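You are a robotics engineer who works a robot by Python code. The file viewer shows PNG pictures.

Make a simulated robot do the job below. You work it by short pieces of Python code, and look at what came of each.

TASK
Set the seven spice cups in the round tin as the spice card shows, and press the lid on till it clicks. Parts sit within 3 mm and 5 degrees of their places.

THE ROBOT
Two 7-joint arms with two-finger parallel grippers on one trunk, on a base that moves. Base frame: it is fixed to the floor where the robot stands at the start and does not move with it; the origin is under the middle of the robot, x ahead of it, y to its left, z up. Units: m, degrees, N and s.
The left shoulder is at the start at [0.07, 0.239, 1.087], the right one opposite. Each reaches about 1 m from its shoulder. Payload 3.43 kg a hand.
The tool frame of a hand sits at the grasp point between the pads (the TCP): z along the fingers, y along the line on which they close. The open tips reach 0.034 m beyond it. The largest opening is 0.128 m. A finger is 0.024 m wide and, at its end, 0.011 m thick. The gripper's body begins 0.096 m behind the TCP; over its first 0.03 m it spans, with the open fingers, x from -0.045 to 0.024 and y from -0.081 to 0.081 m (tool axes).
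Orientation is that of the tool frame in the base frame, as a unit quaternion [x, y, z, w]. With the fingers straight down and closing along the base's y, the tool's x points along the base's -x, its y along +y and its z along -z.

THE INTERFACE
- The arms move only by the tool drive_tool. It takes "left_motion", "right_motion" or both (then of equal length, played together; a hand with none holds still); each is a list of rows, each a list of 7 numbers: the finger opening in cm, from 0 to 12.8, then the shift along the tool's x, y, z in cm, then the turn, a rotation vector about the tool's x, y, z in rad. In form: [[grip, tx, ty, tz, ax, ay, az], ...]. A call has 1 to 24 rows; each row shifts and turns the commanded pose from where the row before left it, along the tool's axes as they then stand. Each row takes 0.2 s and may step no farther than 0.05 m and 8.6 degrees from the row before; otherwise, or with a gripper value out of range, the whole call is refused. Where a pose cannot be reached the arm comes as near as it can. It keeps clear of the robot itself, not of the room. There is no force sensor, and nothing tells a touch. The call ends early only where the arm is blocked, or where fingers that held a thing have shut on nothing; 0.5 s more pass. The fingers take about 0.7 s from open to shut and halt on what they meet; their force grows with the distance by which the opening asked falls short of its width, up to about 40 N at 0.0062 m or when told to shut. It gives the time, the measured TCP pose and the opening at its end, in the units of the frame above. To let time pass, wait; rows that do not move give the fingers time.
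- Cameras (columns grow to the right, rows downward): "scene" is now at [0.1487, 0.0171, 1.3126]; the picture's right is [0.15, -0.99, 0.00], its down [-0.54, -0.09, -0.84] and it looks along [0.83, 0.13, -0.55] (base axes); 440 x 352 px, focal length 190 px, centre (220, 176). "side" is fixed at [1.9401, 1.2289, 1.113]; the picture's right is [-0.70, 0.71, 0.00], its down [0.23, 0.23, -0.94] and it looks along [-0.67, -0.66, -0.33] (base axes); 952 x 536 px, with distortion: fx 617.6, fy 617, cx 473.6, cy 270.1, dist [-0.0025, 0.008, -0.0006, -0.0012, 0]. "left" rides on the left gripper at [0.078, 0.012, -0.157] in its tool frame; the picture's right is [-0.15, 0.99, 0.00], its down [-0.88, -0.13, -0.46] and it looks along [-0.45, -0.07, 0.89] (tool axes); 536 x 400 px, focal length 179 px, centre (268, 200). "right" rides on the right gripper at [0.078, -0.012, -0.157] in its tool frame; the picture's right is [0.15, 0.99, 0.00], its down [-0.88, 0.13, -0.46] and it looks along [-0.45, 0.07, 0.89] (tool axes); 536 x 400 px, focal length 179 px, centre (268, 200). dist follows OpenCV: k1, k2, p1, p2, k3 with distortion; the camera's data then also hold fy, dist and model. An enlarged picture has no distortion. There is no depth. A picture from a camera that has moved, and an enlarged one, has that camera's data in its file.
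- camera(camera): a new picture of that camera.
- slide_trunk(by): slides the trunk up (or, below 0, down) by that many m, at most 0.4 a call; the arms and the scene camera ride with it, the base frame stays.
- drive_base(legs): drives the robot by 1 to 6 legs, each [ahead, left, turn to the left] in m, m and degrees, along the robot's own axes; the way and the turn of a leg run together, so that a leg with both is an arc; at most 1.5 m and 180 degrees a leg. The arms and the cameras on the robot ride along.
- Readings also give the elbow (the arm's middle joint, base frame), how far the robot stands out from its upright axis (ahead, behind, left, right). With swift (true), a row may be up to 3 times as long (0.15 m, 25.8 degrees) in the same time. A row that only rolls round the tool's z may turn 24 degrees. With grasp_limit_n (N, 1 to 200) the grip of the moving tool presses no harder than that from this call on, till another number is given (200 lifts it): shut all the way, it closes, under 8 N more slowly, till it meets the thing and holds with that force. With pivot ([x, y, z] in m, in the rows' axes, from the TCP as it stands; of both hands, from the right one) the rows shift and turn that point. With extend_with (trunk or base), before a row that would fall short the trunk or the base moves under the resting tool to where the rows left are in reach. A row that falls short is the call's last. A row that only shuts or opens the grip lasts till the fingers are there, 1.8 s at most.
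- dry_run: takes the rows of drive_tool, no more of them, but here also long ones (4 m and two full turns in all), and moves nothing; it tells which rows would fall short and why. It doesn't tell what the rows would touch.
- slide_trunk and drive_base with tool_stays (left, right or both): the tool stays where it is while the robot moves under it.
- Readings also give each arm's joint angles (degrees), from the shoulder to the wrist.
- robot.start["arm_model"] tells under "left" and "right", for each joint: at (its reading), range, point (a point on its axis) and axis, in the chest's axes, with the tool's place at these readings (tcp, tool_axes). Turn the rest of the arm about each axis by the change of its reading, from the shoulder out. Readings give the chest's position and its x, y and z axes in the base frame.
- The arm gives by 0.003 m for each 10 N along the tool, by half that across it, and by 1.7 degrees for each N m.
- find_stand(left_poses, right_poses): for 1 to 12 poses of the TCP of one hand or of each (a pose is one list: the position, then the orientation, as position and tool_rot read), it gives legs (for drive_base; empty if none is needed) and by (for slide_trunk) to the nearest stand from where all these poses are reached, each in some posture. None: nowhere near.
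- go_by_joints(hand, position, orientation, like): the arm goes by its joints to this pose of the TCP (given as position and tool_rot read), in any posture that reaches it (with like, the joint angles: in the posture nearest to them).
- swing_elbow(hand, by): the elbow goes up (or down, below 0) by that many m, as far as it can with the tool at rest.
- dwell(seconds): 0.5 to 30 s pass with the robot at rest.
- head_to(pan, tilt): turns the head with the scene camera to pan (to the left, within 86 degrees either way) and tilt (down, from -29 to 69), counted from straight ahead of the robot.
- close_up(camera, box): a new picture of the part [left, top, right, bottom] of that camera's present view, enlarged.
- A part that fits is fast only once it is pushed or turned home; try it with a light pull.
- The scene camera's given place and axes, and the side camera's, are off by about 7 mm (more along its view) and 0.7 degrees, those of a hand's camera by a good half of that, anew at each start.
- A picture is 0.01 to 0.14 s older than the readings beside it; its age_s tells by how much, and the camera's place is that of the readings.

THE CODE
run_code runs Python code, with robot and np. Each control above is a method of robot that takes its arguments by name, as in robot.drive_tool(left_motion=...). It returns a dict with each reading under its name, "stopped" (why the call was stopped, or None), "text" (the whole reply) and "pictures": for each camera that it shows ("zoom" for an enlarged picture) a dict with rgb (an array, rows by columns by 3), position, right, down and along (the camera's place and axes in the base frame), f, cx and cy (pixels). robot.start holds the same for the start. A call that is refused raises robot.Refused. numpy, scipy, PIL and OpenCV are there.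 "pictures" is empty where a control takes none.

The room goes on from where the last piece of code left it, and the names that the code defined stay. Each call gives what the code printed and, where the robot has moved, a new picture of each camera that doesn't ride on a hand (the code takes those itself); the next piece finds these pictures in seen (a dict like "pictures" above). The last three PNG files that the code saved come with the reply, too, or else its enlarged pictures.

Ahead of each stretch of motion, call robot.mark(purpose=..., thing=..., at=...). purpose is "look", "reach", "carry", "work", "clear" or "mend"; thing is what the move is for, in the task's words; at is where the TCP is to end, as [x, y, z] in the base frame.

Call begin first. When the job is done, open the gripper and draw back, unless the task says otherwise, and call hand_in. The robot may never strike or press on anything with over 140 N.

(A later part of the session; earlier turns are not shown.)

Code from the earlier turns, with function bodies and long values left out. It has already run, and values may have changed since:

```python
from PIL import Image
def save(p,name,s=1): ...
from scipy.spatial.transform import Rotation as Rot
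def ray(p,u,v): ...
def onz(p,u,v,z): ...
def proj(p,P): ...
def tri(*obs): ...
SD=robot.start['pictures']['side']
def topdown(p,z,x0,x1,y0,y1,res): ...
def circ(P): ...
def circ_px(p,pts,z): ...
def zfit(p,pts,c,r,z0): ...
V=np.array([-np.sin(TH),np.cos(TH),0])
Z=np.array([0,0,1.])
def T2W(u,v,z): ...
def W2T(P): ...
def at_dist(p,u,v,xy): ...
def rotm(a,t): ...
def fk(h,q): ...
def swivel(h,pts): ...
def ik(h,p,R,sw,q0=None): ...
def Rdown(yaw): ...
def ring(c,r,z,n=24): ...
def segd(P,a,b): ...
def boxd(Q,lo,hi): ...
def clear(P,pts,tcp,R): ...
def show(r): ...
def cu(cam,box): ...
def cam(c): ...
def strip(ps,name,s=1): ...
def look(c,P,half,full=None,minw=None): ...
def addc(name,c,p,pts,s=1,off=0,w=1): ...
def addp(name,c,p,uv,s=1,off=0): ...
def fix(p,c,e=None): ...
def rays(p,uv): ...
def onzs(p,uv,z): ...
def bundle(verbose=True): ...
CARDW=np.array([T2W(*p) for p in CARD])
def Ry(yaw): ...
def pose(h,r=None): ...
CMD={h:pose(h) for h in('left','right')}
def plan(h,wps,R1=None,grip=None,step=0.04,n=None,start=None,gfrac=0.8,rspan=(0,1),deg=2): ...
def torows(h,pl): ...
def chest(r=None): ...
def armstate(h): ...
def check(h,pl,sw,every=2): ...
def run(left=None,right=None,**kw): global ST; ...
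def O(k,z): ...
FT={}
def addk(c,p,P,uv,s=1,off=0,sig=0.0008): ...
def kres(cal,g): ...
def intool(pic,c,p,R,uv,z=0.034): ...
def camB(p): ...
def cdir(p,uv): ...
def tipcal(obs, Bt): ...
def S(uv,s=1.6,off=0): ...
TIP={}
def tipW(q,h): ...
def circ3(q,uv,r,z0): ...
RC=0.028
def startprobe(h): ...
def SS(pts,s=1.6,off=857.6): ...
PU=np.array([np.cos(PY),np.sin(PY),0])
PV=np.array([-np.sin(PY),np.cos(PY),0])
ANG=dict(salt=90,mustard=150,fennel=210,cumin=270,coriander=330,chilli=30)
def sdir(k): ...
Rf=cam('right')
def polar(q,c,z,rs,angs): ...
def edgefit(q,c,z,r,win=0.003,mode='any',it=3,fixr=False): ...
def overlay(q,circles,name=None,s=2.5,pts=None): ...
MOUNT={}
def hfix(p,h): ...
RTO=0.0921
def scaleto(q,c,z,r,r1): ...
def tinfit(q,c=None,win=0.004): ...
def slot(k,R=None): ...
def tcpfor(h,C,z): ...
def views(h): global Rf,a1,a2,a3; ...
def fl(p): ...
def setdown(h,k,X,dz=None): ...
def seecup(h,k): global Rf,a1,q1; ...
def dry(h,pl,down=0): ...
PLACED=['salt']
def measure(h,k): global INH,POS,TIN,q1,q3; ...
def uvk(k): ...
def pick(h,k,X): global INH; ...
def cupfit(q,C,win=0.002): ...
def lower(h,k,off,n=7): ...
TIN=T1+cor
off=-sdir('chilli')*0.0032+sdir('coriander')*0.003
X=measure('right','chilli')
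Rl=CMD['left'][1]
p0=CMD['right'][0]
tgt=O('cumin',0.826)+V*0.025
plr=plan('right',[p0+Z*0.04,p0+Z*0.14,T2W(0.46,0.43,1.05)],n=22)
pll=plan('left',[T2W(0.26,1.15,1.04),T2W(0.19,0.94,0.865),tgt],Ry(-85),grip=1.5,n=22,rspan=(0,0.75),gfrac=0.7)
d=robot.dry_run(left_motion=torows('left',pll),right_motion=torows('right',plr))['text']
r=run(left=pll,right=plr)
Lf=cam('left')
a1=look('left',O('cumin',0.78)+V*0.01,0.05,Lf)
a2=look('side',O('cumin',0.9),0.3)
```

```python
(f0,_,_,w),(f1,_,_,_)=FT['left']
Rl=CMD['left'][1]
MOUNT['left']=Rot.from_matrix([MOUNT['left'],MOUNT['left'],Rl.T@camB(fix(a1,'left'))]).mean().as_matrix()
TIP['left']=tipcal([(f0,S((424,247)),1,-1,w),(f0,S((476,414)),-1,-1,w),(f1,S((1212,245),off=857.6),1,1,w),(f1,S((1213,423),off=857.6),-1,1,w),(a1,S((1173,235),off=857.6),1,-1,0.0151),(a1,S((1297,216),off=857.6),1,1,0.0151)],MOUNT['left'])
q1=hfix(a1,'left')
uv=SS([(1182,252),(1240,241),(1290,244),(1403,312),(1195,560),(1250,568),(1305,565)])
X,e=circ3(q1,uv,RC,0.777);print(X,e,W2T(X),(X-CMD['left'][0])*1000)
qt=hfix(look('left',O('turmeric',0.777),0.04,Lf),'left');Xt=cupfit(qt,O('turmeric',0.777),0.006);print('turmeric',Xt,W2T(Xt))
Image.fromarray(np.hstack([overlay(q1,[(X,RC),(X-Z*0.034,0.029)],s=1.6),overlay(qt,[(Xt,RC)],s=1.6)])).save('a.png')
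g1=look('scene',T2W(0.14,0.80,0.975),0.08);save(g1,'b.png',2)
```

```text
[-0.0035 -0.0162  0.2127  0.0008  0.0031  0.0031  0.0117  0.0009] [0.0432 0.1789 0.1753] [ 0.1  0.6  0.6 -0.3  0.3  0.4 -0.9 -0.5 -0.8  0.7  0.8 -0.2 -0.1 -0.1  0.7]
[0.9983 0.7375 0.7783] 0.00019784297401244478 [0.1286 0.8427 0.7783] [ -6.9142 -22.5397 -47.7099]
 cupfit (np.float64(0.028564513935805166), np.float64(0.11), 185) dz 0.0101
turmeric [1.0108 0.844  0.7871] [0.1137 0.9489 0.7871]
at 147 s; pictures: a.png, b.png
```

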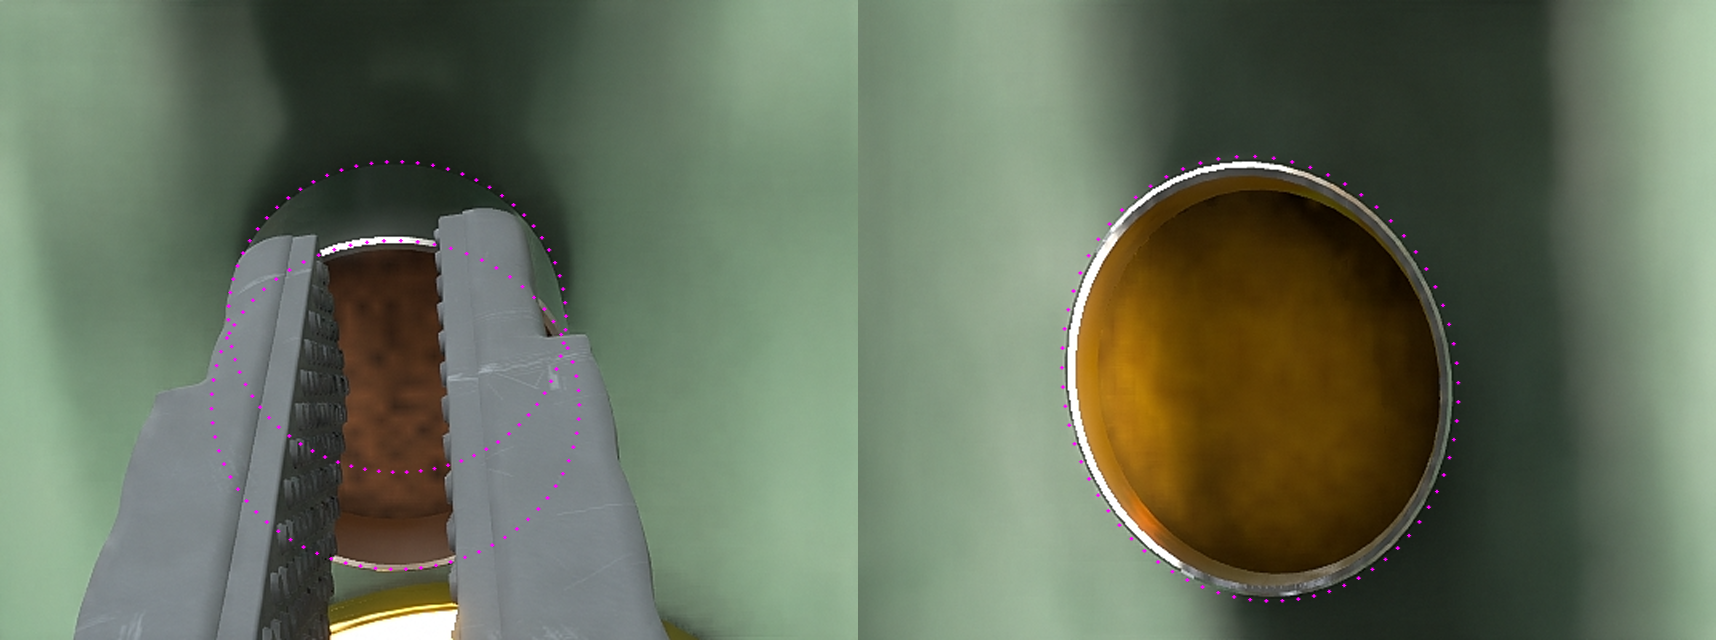

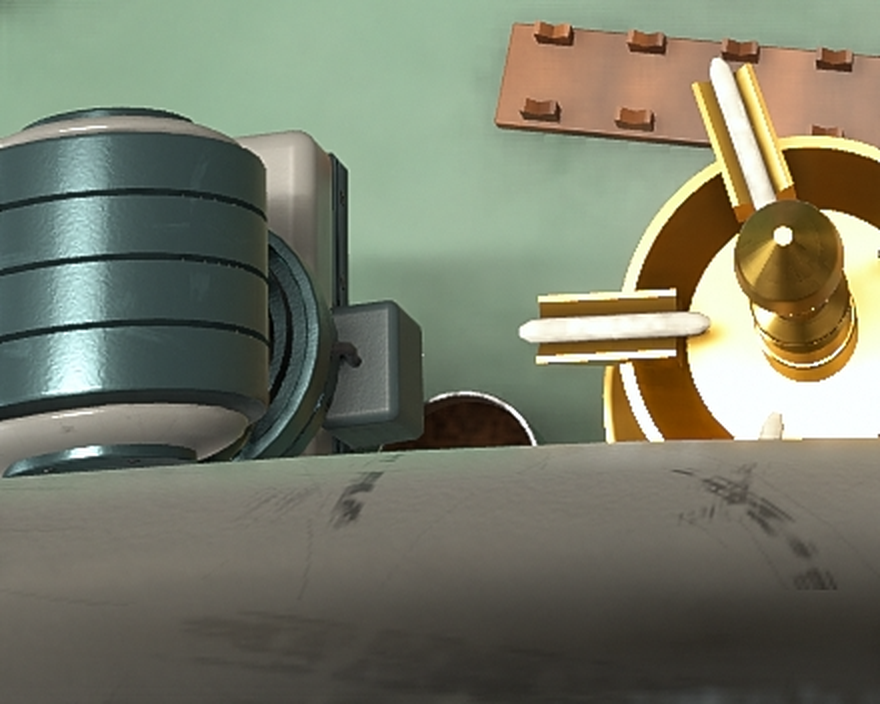

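```python
def cupfit(q,C,win=0.002):
    A=edgefit(q,C,C[2],RC-0.0005,win,'any');X=scaleto(q,A[0],C[2],A[1],0.0272 if A[1]<0.0279 else 0.0286);print(' cupfit',A[1:4],'dz',round(X[2]-C[2],4));return X
h='left';p0,R=CMD[h];tgt=np.r_[X[:2],0.7778+0.024]
pl=plan(h,[np.r_[tgt[:2],p0[2]],tgt+Z*0.014,tgt+Z*0.001],n=6)+[(1.5,tgt+Z*0.0004,R),(3.5,tgt,R),(3.5,tgt,R)]
print([np.round((p-tgt)*1000,1) for g,p,_ in pl[:6]])
r=run(left=pl,grasp_limit_n=20);INH=np.array([0,0,0.025]);assert 0.026<r[h+'_gripper_width']<0.031
p0=CMD[h][0];TIN[2]=0.790;off=-sdir('cumin')*0.0032+sdir('coriander')*0.003;tgt=np.r_[(slot('cumin')+off)[:2],0.862]
robot.mark(purpose='carry',thing='cumin spice cup',at=fl(tcpfor(h,slot('cumin'),0.804)))
pl=plan(h,[p0+Z*0.018+V*0.004,T2W(0.19,0.895,0.86),T2W(0.36,0.86,0.905),tgt+Z*0.035+V*0.01,tgt],Ry(-50),n=18,rspan=(0.45,1))
check(h,pl,-5,1);dry(h,pl,0.06)
r=run(left=pl)
X=measure(h,'cumin')
```

```text
[array([ 6. , 19.6, 24.2]), array([ 3.3, 10.7, 23.7]), array([ 0.6,  2.1, 21.7]), array([ 0. ,  0. , 13.4]), array([ 0. , -0. ,  4.1]), array([0., 0., 1.])]
left t 153.6 at [0.1273 0.8406 0.8049] err mm [-1.9 -1.7  3.1] deg [-0.07  0.09  0.21] grip 0.0282
left q [15.5, 41.4, -80.1, 129.6, 21.7, -90.7, -1.2] sw -8 lamp [0.035 0.012] card [0.488 0.473] chest [-0.0989  0.6796  1.3955]
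   [0.1289 0.8437 0.8054] [ 18.  42. -83. 130.  23. -89.   1.] 0.0 lamp [0.037 0.015] card [0.491 0.476]
   [0.1325 0.8481 0.8149] [ 19.  43. -83. 131.  24. -90.   1.] 0.0 lamp [0.047 0.019] card [0.495 0.48 ]
   [0.1427 0.8574 0.8272] [ 21.  45. -83. 132.  26. -90.   1.] 0.0 lamp [0.062 0.027] card [0.502 0.488]
   [0.1601 0.8714 0.8404] [ 24.  47. -83. 133.  30. -89.  -0.] 0.0 lamp [0.082 0.039] card [0.512 0.499]
   [0.1879 0.8827 0.8544] [ 29.  49. -82. 133.  35. -88.  -1.] 0.0 lamp [0.106 0.058] card [0.515 0.505]
   [0.2191 0.8848 0.866 ] [ 34.  49. -82. 131.  40. -87.  -3.] 0.0 lamp [0.126 0.063] card [0.511 0.503]
   [0.2508 0.8818 0.8758] [ 38.  48. -82. 129.  44. -86.  -4.] 0.0 lamp [0.147 0.067] card [0.504 0.496]
   [0.2825 0.8758 0.8845] [ 43.  47. -83. 126.  48. -86.  -6.] 0.0 lamp [0.161 0.081] card [0.495 0.487]
   [0.3134 0.8657 0.8918] [ 46.  44. -83. 122.  51. -86.  -4.] 0.0 lamp [0.172 0.091] card [0.484 0.473]
   [0.3423 0.85   0.8974] [ 50.  42. -83. 118.  54. -86.  -0.] 0.0 lamp [0.183 0.088] card [0.469 0.454]
   [0.3676 0.8286 0.9007] [ 52.  38. -84. 114.  56. -86.   4.] 0.0 lamp [0.191 0.097] card [0.449 0.432]
   [0.3882 0.8024 0.9016] [ 54.  34. -84. 109.  57. -86.   8.] 0.0 lamp [0.197 0.108] card [0.425 0.398]
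   [0.4041 0.7731 0.9001] [ 55.  30. -84. 105.  58. -86.  13.] 0.0 lamp [0.201 0.11 ] card [0.398 0.363]
   [0.4186 0.7435 0.895 ] [ 56.  25. -85. 100.  58. -86.  17.] 0.0 lamp [0.203 0.121] card [0.371 0.329]
   [0.4288 0.7213 0.8863] [ 56.  22. -85.  96.  58. -85.  20.] 0.0 lamp [0.202 0.136] card [0.349 0.305]
   [0.4341 0.7078 0.875 ] [ 55.  20. -85.  92.  57. -84.  22.] 0.0 lamp [0.196 0.143] card [0.335 0.29 ]
   [0.4356 0.7022 0.8655] [ 54.  19. -85.  91.  56. -84.  23.] 0.0 lamp [0.191 0.139] card [0.327 0.284]
   [0.4357 0.701  0.862 ] [ 54.  18. -85.  90.  56. -83.  23.] 0.0 lamp [0.189 0.137] card [0.325 0.282]
every row is in reach
left t 158.9 at [0.4348 0.6987 0.8649] err mm [-1.4 -2.   2.9] deg [ 0.   -0.   -0.14] grip 0.028
left q [40.5, 14.7, -64.1, 91.1, 42.1, -97.0, 13.1] sw -27 lamp [0.157 0.137] card [0.323 0.28 ] chest [-0.0968  0.6781  1.3953]
 tinfit (np.float64(0.09131461175135584), np.float64(0.14), 199)
 cupfit (np.float64(0.02691546387890177), np.float64(0.08), 148) dz -0.002
tin [1.2718 0.5797 0.788 ] cup rel [  4.7 -59.9  47. ] err to slot [ 4.9 -1.2] in tool [-0.0021  0.0003  0.027 ]
   salt R 60.1 ang 90.1 r 28.5 (np.float64(0.03), 231)
   mustard R 60.3 ang 149.4 r 27.4 (np.float64(0.04), 240)
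   fennel R 59.2 ang 209.3 r 28.6 (np.float64(0.05), 209)
   chilli R 60.6 ang 29.6 r 27.4 (np.float64(0.03), 240)
at 163 s; pictures: scene, side, a.png, b.png
```

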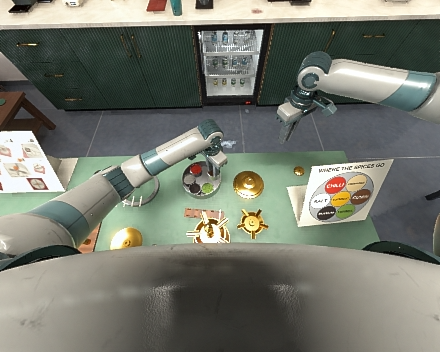

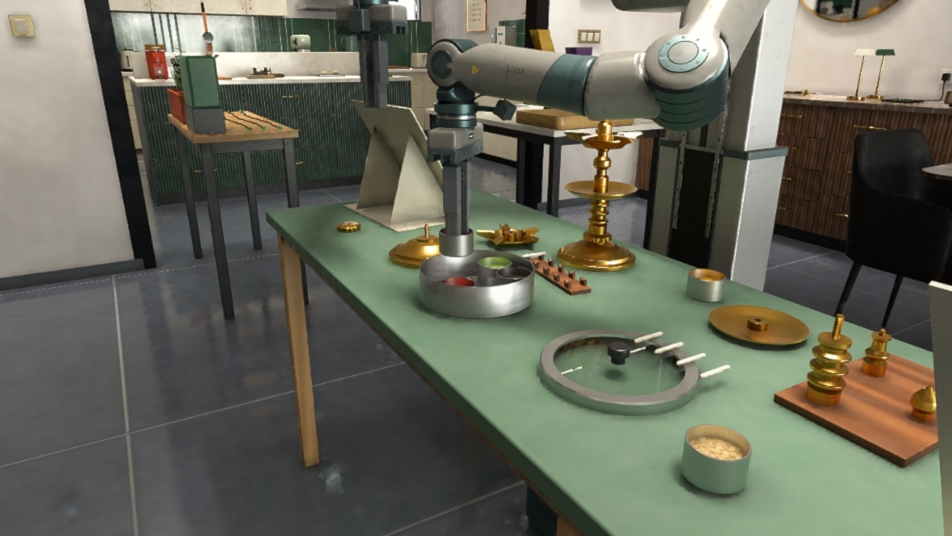

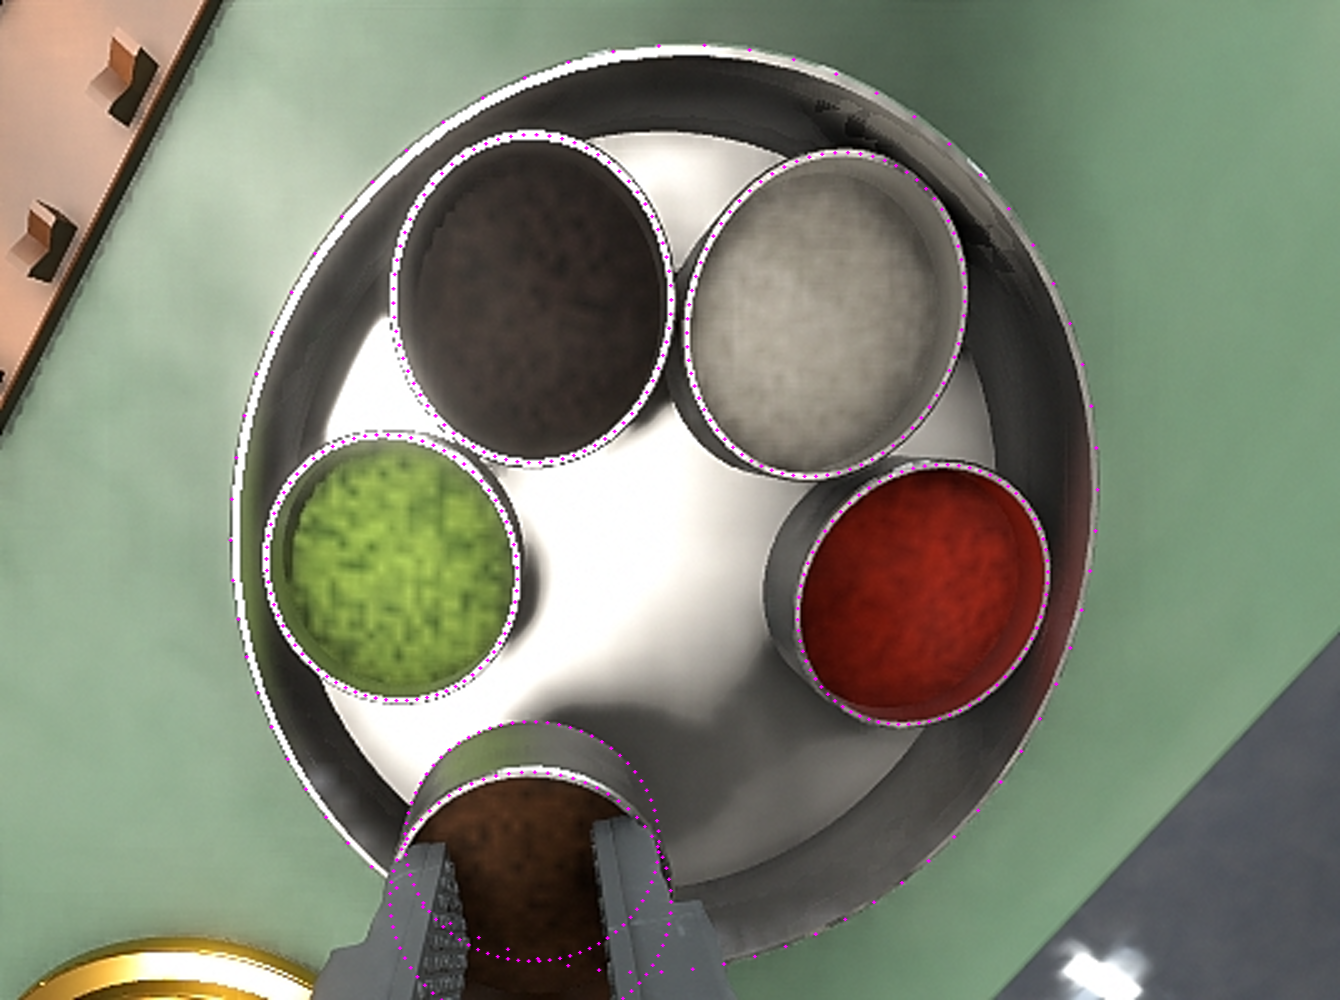

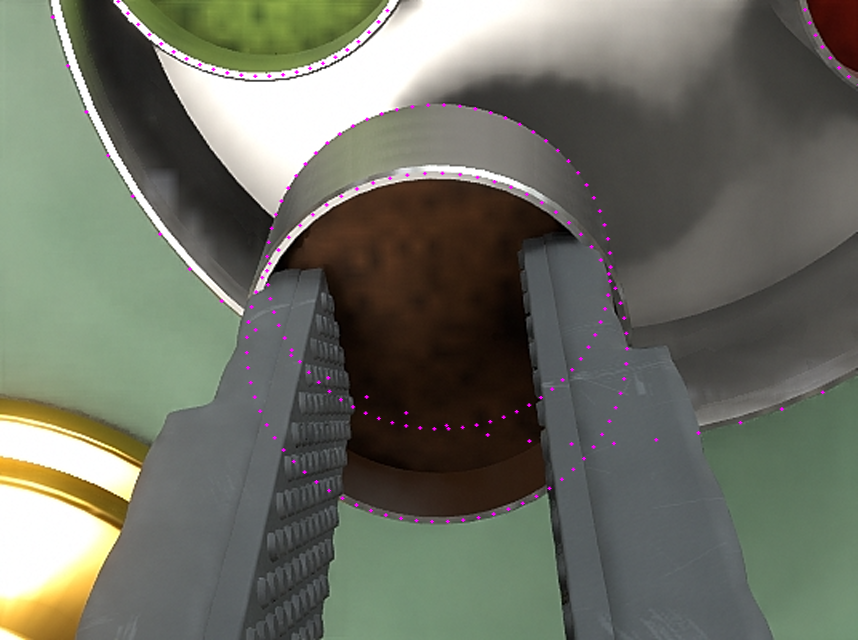

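```python
r=lower('left','cumin',off)
X=measure('left','cumin')
def tinview(h,ks,name='c.png',zrel=-0.0095):
    Fl=hfix(cam(h),h);q=hfix(look(h,TIN,0.1,Fl),h);T=tinfit(q);print('tin by',h,T);cs=[(T,RTO)];out={}
    for o in ks:
        C=slot(o)-TIN+T+Z*zrel
        try:
            qo=hfix(look(h,C,0.036,Fl),h);A=edgefit(qo,C,C[2],RC,0.0025,'any');Y=np.r_[A[0],C[2]];d=Y-T;out[o]=d
            print('  ',o,'R',round(np.linalg.norm(d[:2])*1000,1),'ang',round(np.degrees(np.arctan2(d@PV,d@PU))%360,1),'r',round(A[1]*1000,1),A[2:4]);cs.append((Y,RC))
        except Exception as ex: print(o,ex)
    overlay(q,cs,name,2);return out
_=tinview('right',PLACED+['cumin'])
```

```text
left t 167.0 at [0.4316 0.7003 0.8091] err mm [-0.1 -1.1  1.6] deg [ 0.06  0.1  -0.14] grip 0.0281
left q [37.7, 13.7, -65.7, 84.8, 39.2, -90.5, 10.5] sw -25 lamp [0.13  0.129] card [0.311 0.284] chest [-0.0968  0.6781  1.3953]
 tinfit (np.float64(0.09200627582664532), np.float64(0.15), 214)
 cupfit (np.float64(0.027725840884916163), np.float64(0.1), 139) dz 0.0036
tin [1.2718 0.5795 0.7878] cup rel [ -0.1 -58.3  -3.7] err to slot [0.6 1.6] in tool [-0.001   0.0005  0.0234]
   salt R 60.2 ang 90.1 r 28.6 (np.float64(0.03), 237)
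   mustard R 60.2 ang 149.4 r 27.5 (np.float64(0.04), 240)
   fennel R 59.2 ang 209.5 r 28.6 (np.float64(0.04), 213)
   chilli R 61.4 ang 29.5 r 28.0 (np.float64(0.13), 180)
 tinfit (np.float64(0.09300079013245521), np.float64(0.2), 152)
tin by right [1.2705 0.5823 0.7919]
   salt R 60.3 ang 90.3 r 24.8 (np.float64(0.3), 110)
   mustard R 60.0 ang 149.0 r 27.7 (np.float64(0.09), 88)
   fennel R 59.4 ang 209.7 r 28.8 (np.float64(0.17), 145)
   chilli R 59.2 ang 29.5 r 29.1 (np.float64(0.16), 110)
   cumin R 59.1 ang 270.4 r 27.4 (np.float64(0.16), 114)
at 176 s; pictures: scene, side, a.png, b.png, c.png
```

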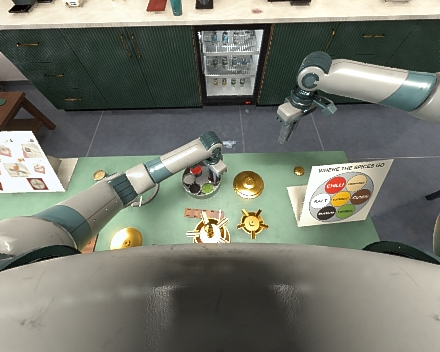

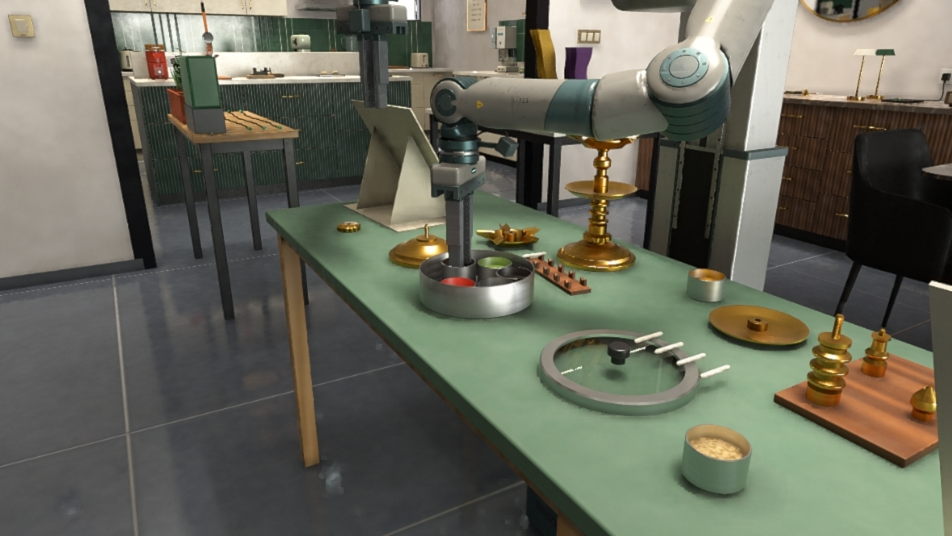

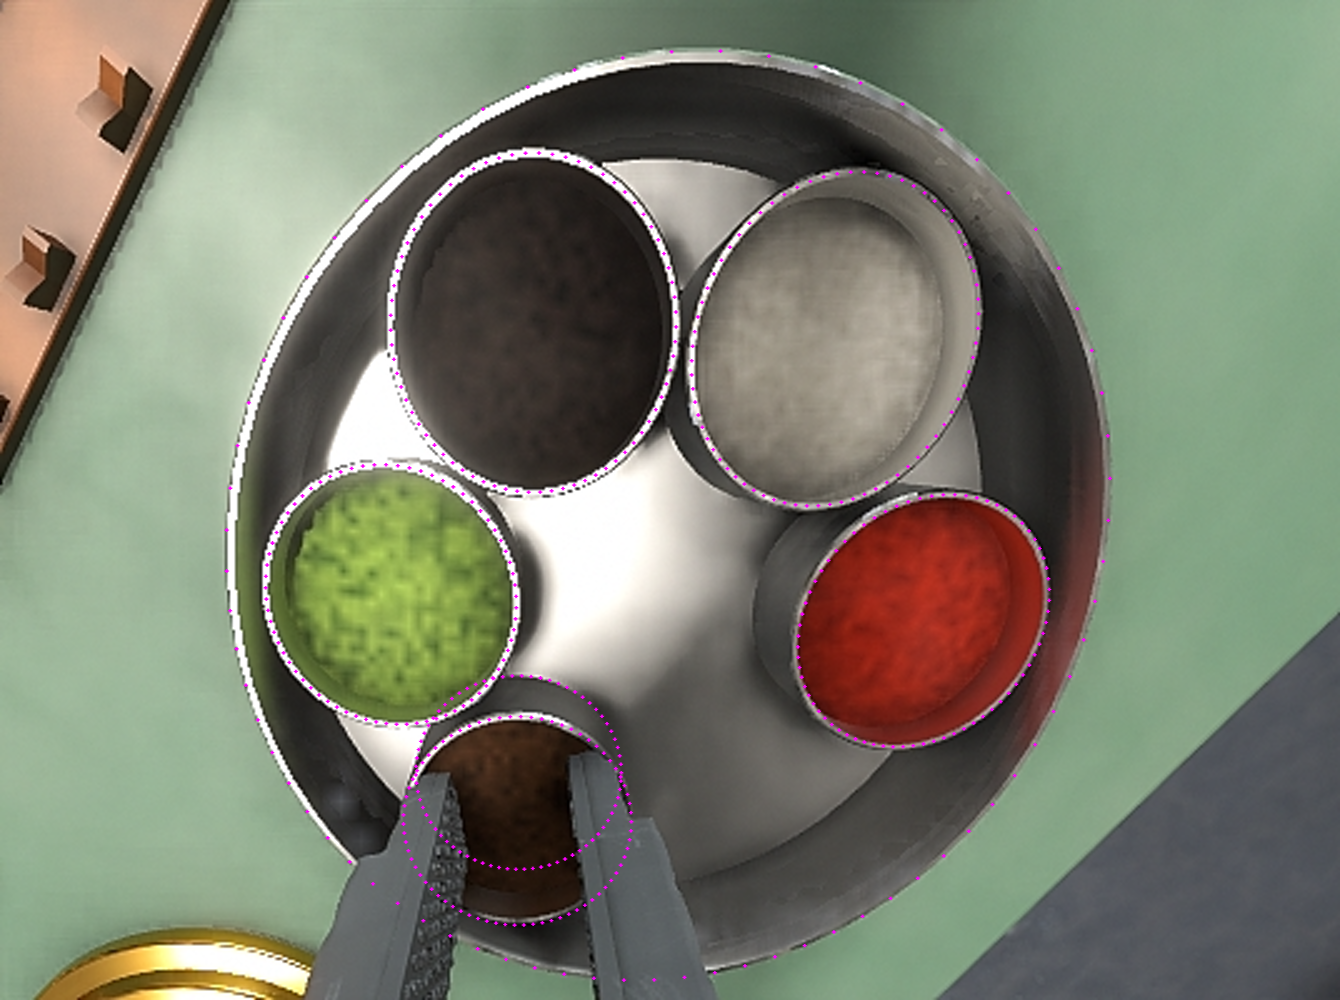

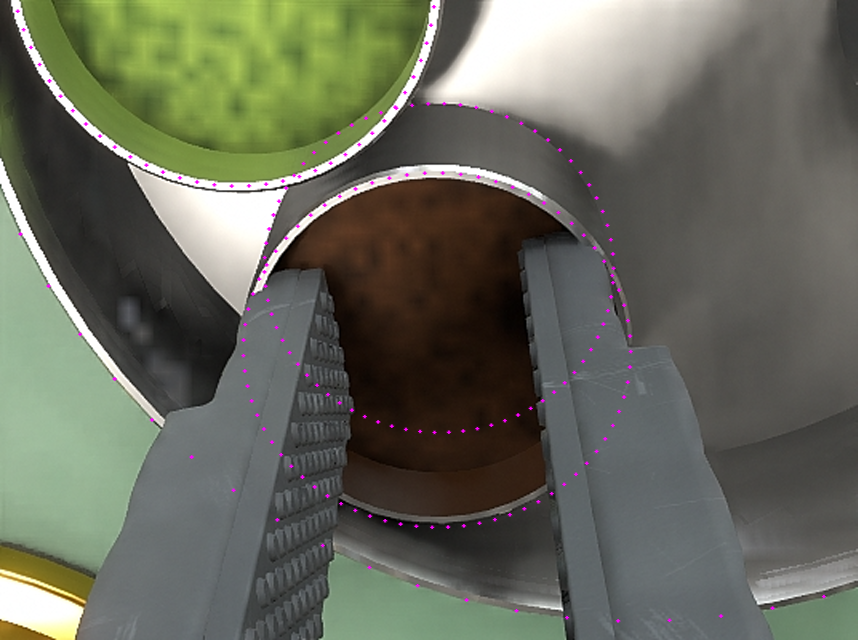

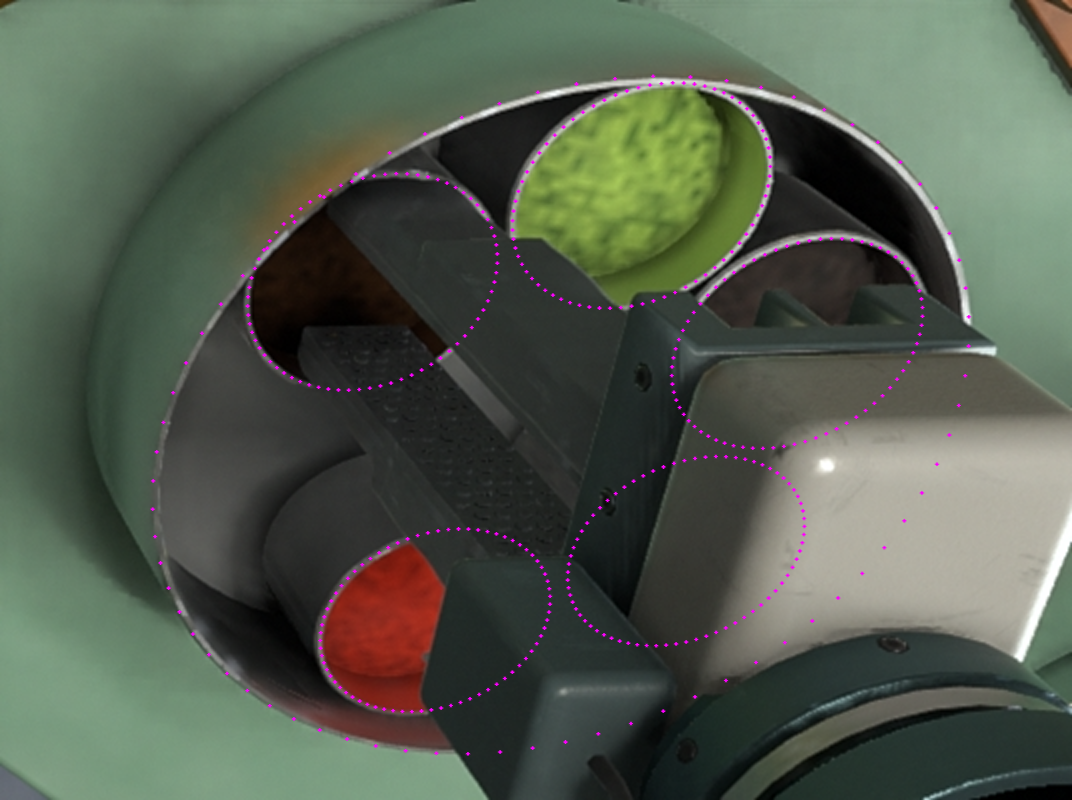

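```python
INH=np.array([-0.0021,0.0003,0.027]);X=CMD['left'][0]+CMD['left'][1]@INH
r=setdown('left','cumin',X,dz=-0.0023);assert r['left_gripper_width']<0.018
PLACED.append('cumin')
GC=np.array([T2W(0.385+0.16*t,v,0.74+0.265*t) for t in np.linspace(0,1,10) for v in np.linspace(1.39,1.8,15)]+[T2W(u,1.39,0.74) for u in np.linspace(0.38,0.59,8)]+[T2W(0.275,1.245,z) for z in(0.80,0.825,0.85)]+[T2W(0.13,1.25,0.85),T2W(0.11,1.35,0.86)])
CARDW=np.vstack([CARDW,GC])
h='left';tgt=O('coriander',0.823);p0=CMD[h][0]
robot.mark(purpose='reach',thing='coriander spice cup',at=fl(O('coriander',0.801)))
pl=plan(h,[p0+Z*0.03,p0+Z*0.07,tgt+Z*0.06-V*0.1,tgt+Z*0.04,tgt],Ry(-25),n=19,rspan=(0.1,0.85))
check(h,pl,-35,2);dry(h,pl,0.022)
r=run(left=pl)
X=seecup(h,'coriander')
_=tinview('right',PLACED)
```

```text
set [-0.9 -0.6 -2.3]
left t 177.9 at [0.4316 0.6985 0.8082] err mm [ 0.3 -2.4  3. ] deg [ 0.16  0.04 -0.14] grip 0.0151
left q [37.7, 13.6, -65.8, 84.4, 39.2, -90.3, 10.4] sw -25 lamp [0.129 0.129] card [0.31  0.282] chest [-0.097   0.6782  1.3953]
   [0.4307 0.7007 0.8099] [ 32.  11. -56.  85.  33. -95.   4.] 0.0 lamp [0.113 0.128] card [0.282 0.284]
   [0.4307 0.7007 0.848 ] [ 34.  12. -57.  90.  35. -99.   7.] 0.0 lamp [0.131 0.129] card [0.28  0.281]
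   [0.4369 0.7654 0.8718] [  35.   20.  -54.   96.   39. -101.    8.] 0.0 lamp [0.175 0.144] card [0.246 0.345]
   [0.4455 0.8554 0.8771] [ 33.  29. -49.  99.  43. -99.   6.] 0.0 lamp [0.23  0.176] card [0.221 0.363]
   [0.4541 0.9455 0.8793] [ 31.  37. -44.  98.  47. -96.   3.] 0.0 lamp [0.289 0.235] card [0.213 0.299]
   [0.4624 1.0356 0.8802] [ 29.  44. -40.  94.  51. -92.  -2.] 0.0 lamp [0.331 0.307] card [0.219 0.248]
   [0.4699 1.1258 0.8793] [ 28.  49. -36.  86.  55. -88.  -8.] 0.0 lamp [0.343 0.384] card [0.235 0.182]
   [0.4747 1.2135 0.8727] [ 30.  52. -35.  75.  59. -83. -16.] 0.0 lamp [0.349 0.456] card [0.165 0.095]
   [0.4747 1.2586 0.8416] [ 31.  52. -37.  64.  61. -77. -24.] 0.0 lamp [0.348 0.493] card [0.114 0.047]
   [0.4747 1.262  0.823 ] [ 32.  51. -39.  60.  61. -74. -26.] 0.0 lamp [0.346 0.496] card [0.104 0.043]
every row is in reach
left t 182.9 at [0.4741 1.26   0.8232] err mm [-1.1 -1.7  0.2] deg [0.04 0.11 0.18] grip 0.0151
left q [33.5, 52.5, -44.4, 62.2, 64.0, -72.7, -23.2] sw -30 lamp [0.351 0.494] card [0.109 0.045] chest [-0.0976  0.6804  1.3962]
 cupfit (np.float64(0.027206911250081525), np.float64(0.04), 104) dz 0.0001
 cupfit (np.float64(0.0271926876190975), np.float64(0.04), 159) dz -0.0001
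cup [1.4381 1.0548 0.7768] from tcp [ -1.3  -0.4 -46.2]
 tinfit (np.float64(0.0933055014866939), np.float64(0.2), 190)
tin by right [1.2698 0.5798 0.7933]
   salt R 59.1 ang 90.8 r 28.4 (np.float64(0.24), 181)
   mustard R 60.5 ang 149.0 r 28.1 (np.float64(0.2), 200)
   fennel R 59.3 ang 209.8 r 28.6 (np.float64(0.18), 193)
   chilli R 59.2 ang 29.4 r 28.9 (np.float64(0.24), 229)
   cumin R 58.5 ang 268.7 r 27.2 (np.float64(0.09), 228)
at 183 s; pictures: scene, side, a.png, c.png
```

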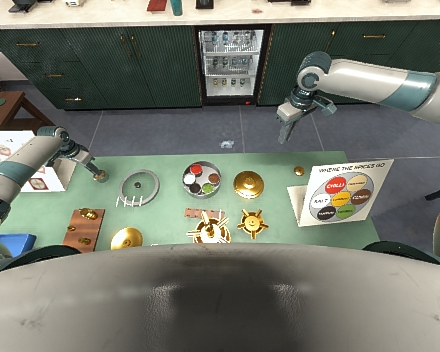

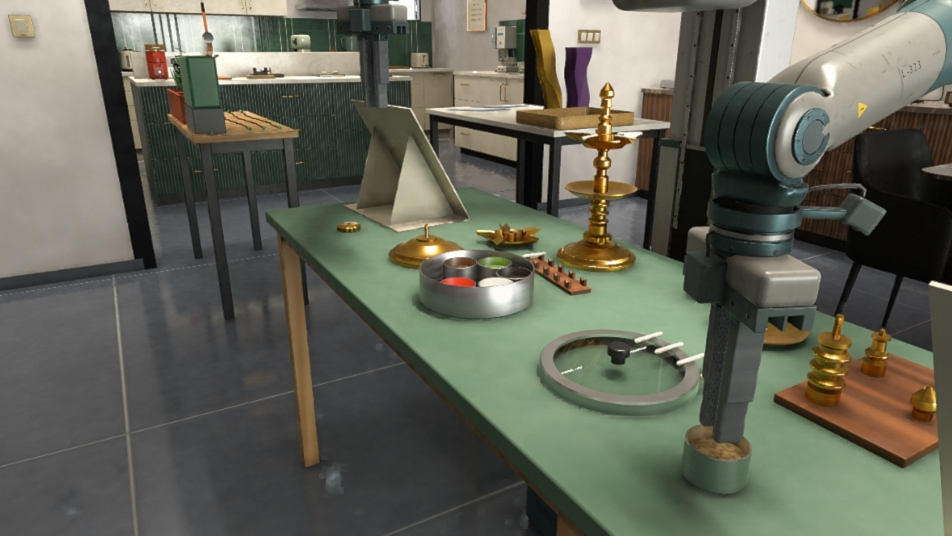

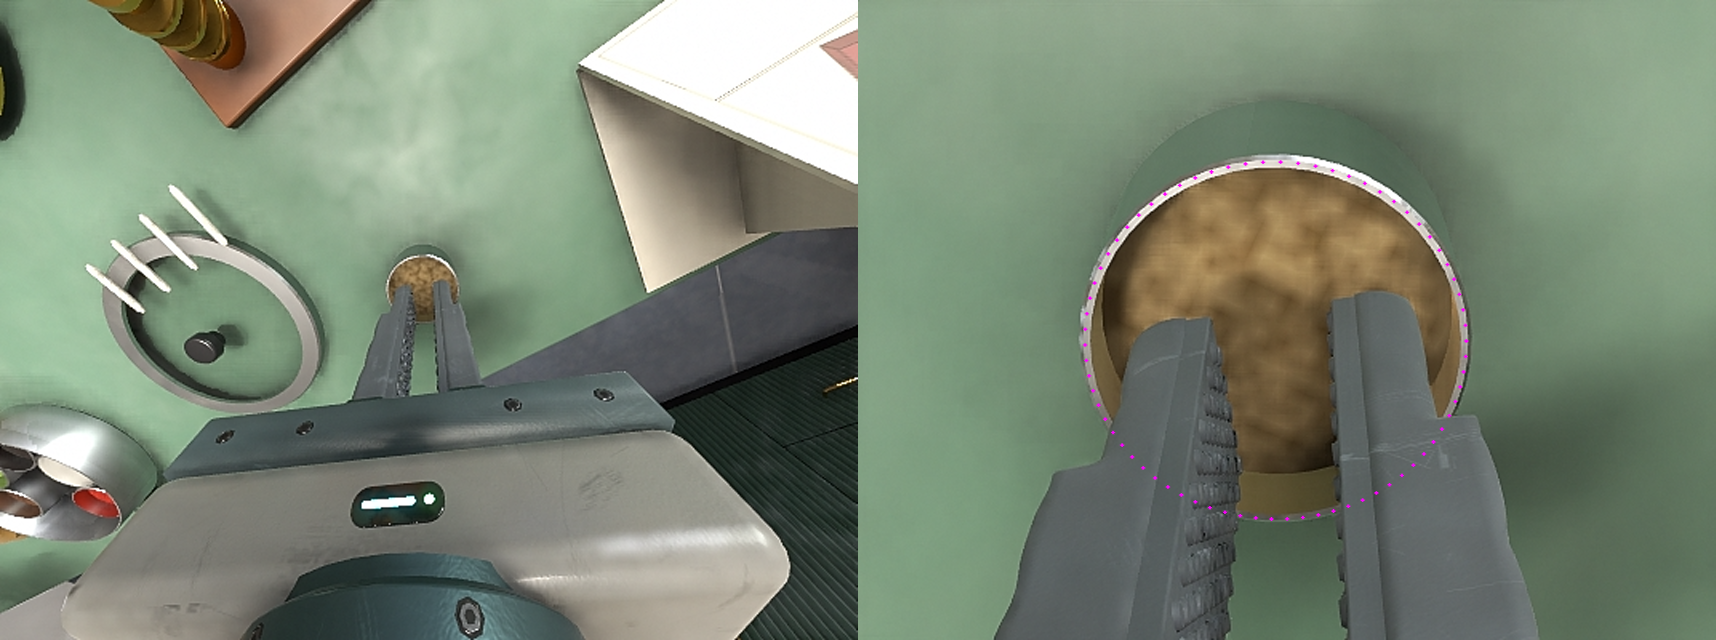

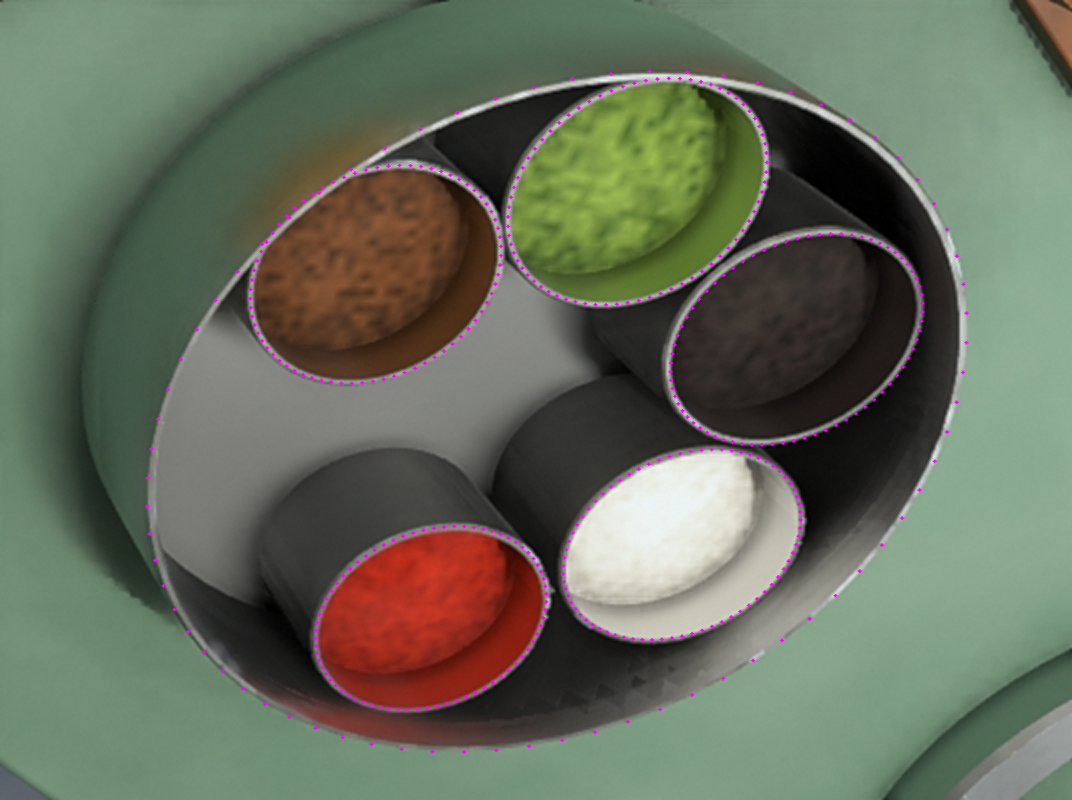

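```python
LIDV=[hfix(look('left',T2W(0.41,1.065,0.755),0.115,Rf),'left')]
pick(h,'coriander',X)
p0=CMD[h][0];ANG['coriander']=329.5;tgt=np.r_[slot('coriander',0.0585)[:2],0.858]
robot.mark(purpose='carry',thing='coriander spice cup',at=fl(tcpfor(h,slot('coriander'),0.804)))
pl=plan(h,[p0+Z*0.085-V*0.005,T2W(0.48,1.0,0.895),tgt+Z*0.035+V*0.02,tgt],Ry(-35),n=19,rspan=(0.3,1))
check(h,pl,-30,3);dry(h,pl,0.06)
r=run(left=pl)
def cupfit(q,C,win=0.002):
    A=edgefit(q,C,C[2],0.0272,win,'up');X=scaleto(q,A[0],C[2],A[1],0.0272);print(' cupfit',A[1:4],'dz',round(X[2]-C[2],4));return X
X=measure(h,'coriander')
```

```text
left t 188.9 at [0.4737 1.2598 0.8034] err mm [-0.2 -1.4  2.6] deg [-0.11  0.04  0.08] grip 0.0285
left q [32.9, 50.9, -44.4, 59.0, 63.7, -70.4, -24.9] sw -31 lamp [0.348 0.494] card [0.103 0.044] chest [-0.0977  0.6802  1.3962]
   [0.4735 1.2609 0.8051] [ 34.  51. -47.  58.  65. -70. -25.] 0.0 lamp [0.348 0.494] card [0.1   0.044]
   [0.4742 1.2317 0.8611] [ 33.  54. -42.  71.  63. -78. -17.] 0.0 lamp [0.353 0.471] card [0.144 0.078]
   [0.4771 1.1163 0.8908] [ 33.  50. -43.  87.  58. -86.  -1.] 0.0 lamp [0.347 0.378] card [0.254 0.192]
   [0.4798 0.9929 0.8937] [ 37.  42. -48.  93.  53. -92.   9.] 0.0 lamp [0.329 0.285] card [0.241 0.289]
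   [0.4817 0.8694 0.8939] [ 40.  31. -54.  94.  49. -96.  17.] 0.0 lamp [0.27  0.217] card [0.239 0.376]
   [0.4831 0.7603 0.88  ] [ 42.  19. -59.  87.  45. -96.  20.] 0.0 lamp [0.21  0.183] card [0.272 0.348]
   [0.4834 0.7291 0.858 ] [ 42.  15. -60.  83.  42. -94.  20.] 0.0 lamp [0.186 0.172] card [0.287 0.319]
every row is in reach
left t 194.5 at [0.4837 0.7282 0.861 ] err mm [ 0.1 -1.   3. ] deg [0.15 0.06 0.16] grip 0.0286
left q [42.5, 15.1, -61.1, 83.7, 43.1, -94.5, 20.9] sw -29 lamp [0.187 0.173] card [0.288 0.318] chest [-0.097   0.6782  1.3951]
 tinfit (np.float64(0.09213934541806805), np.float64(0.13), 188)
 cupfit (np.float64(0.027765219743712547), np.float64(0.1), 130) dz 0.0038
tin [1.2716 0.5793 0.7879] cup rel [ 50.1 -28.9  48.9] err to slot [-1.1  1.9] in tool [0.0007 0.0003 0.0212]
   salt R 60.0 ang 90.1 r 28.5 (np.float64(0.04), 229)
   mustard R 60.3 ang 149.3 r 27.4 (np.float64(0.05), 240)
   fennel R 59.3 ang 209.2 r 28.6 (np.float64(0.05), 222)
   chilli R 60.4 ang 29.5 r 27.4 (np.float64(0.03), 240)
   cumin R 58.3 ang 268.5 r 27.5 (np.float64(0.04), 240)
at 200 s; pictures: scene, side, a.png, b.png
```

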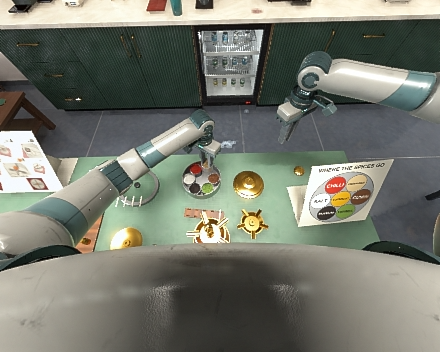

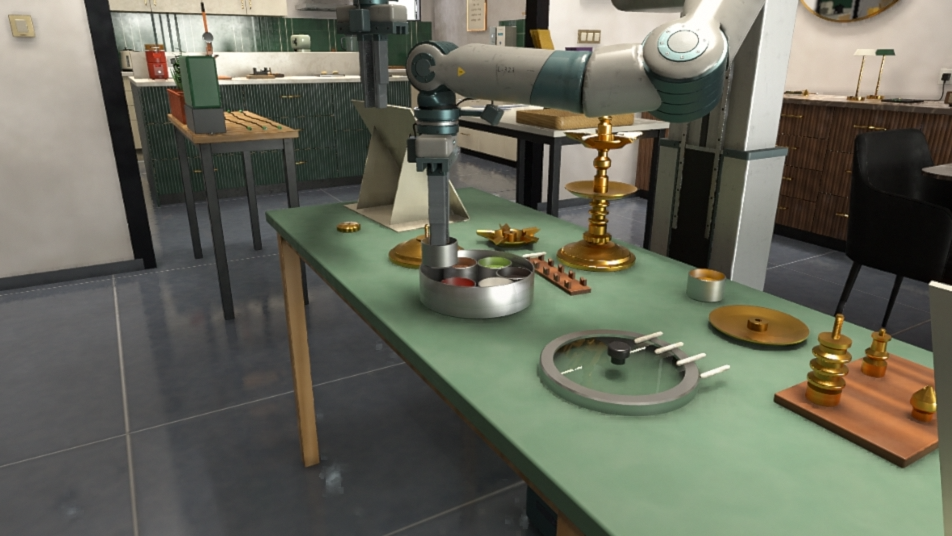

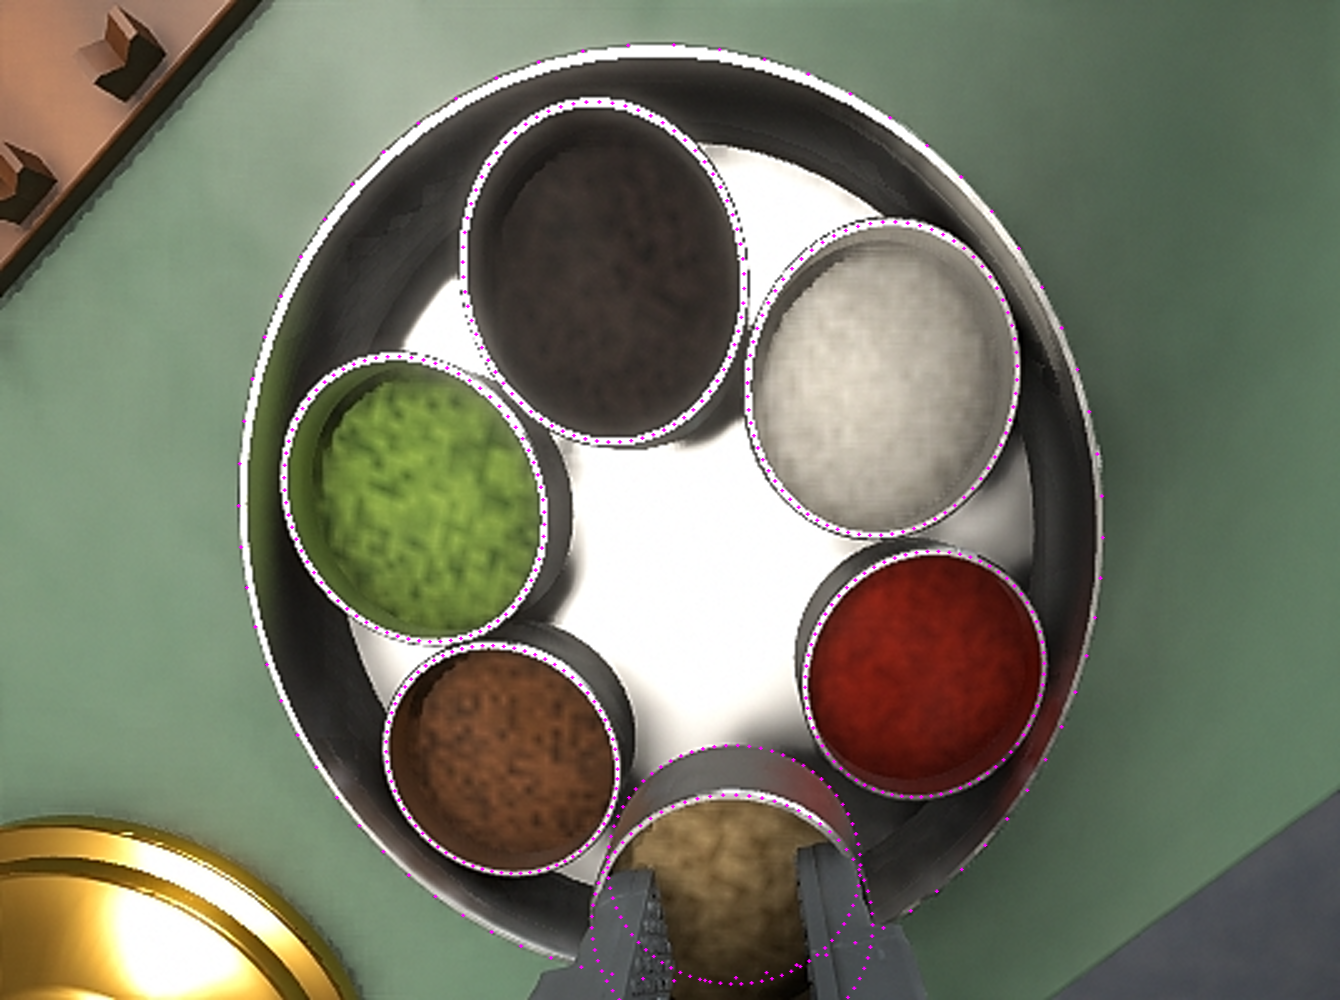

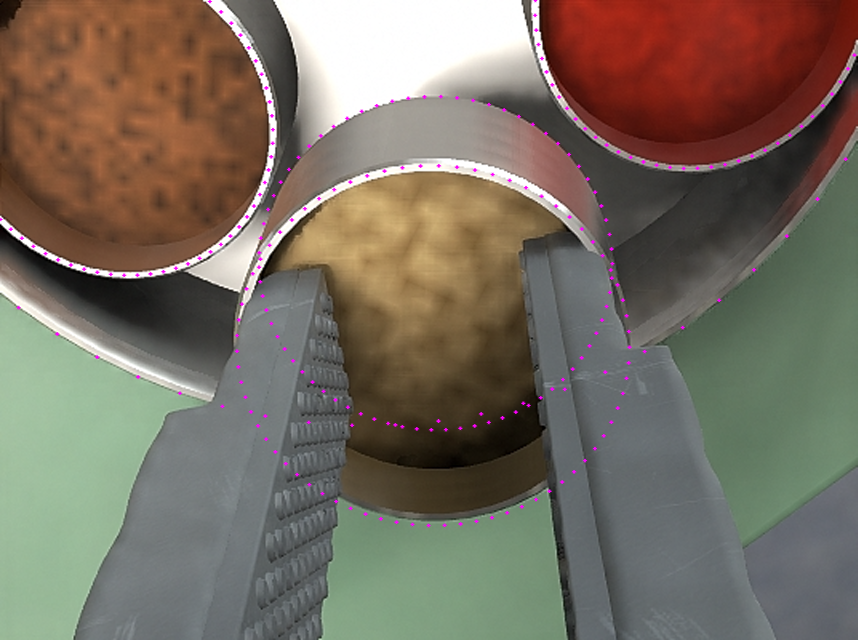

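```python
X,e=circ3(q1,SS([(435,164),(262,268),(300,215),(560,203),(603,252),(440,517),(360,503),(530,499)],1.6,0),RC,0.833)
INH=CMD[h][1].T@(X-CMD[h][0]);d=X-TIN;print(INH,e,d@PU,d@PV,d[2],np.linalg.norm(d[:2]))
a2=look('side',X-Z*0.03,0.03,fix(SD,'side'));q2=fix(a2,'side')
TS=np.array([1.2718,0.5789,0.7893])
overlay(q2,[(TS,RTO),(TS+d,0.029),(TS+d-Z*0.034,0.029)],'a.png',1.7)
overlay(q1,[(X,RC),(X-Z*0.034,0.029)],'b.png',2.5)
```

```text
[-0.0001  0.0008  0.0245] 0.00015693481989290784 0.05106097890321473 -0.028884987745923605 0.04560442337726789 0.05866486242749314
at 202 s; pictures: a.png, b.png
```

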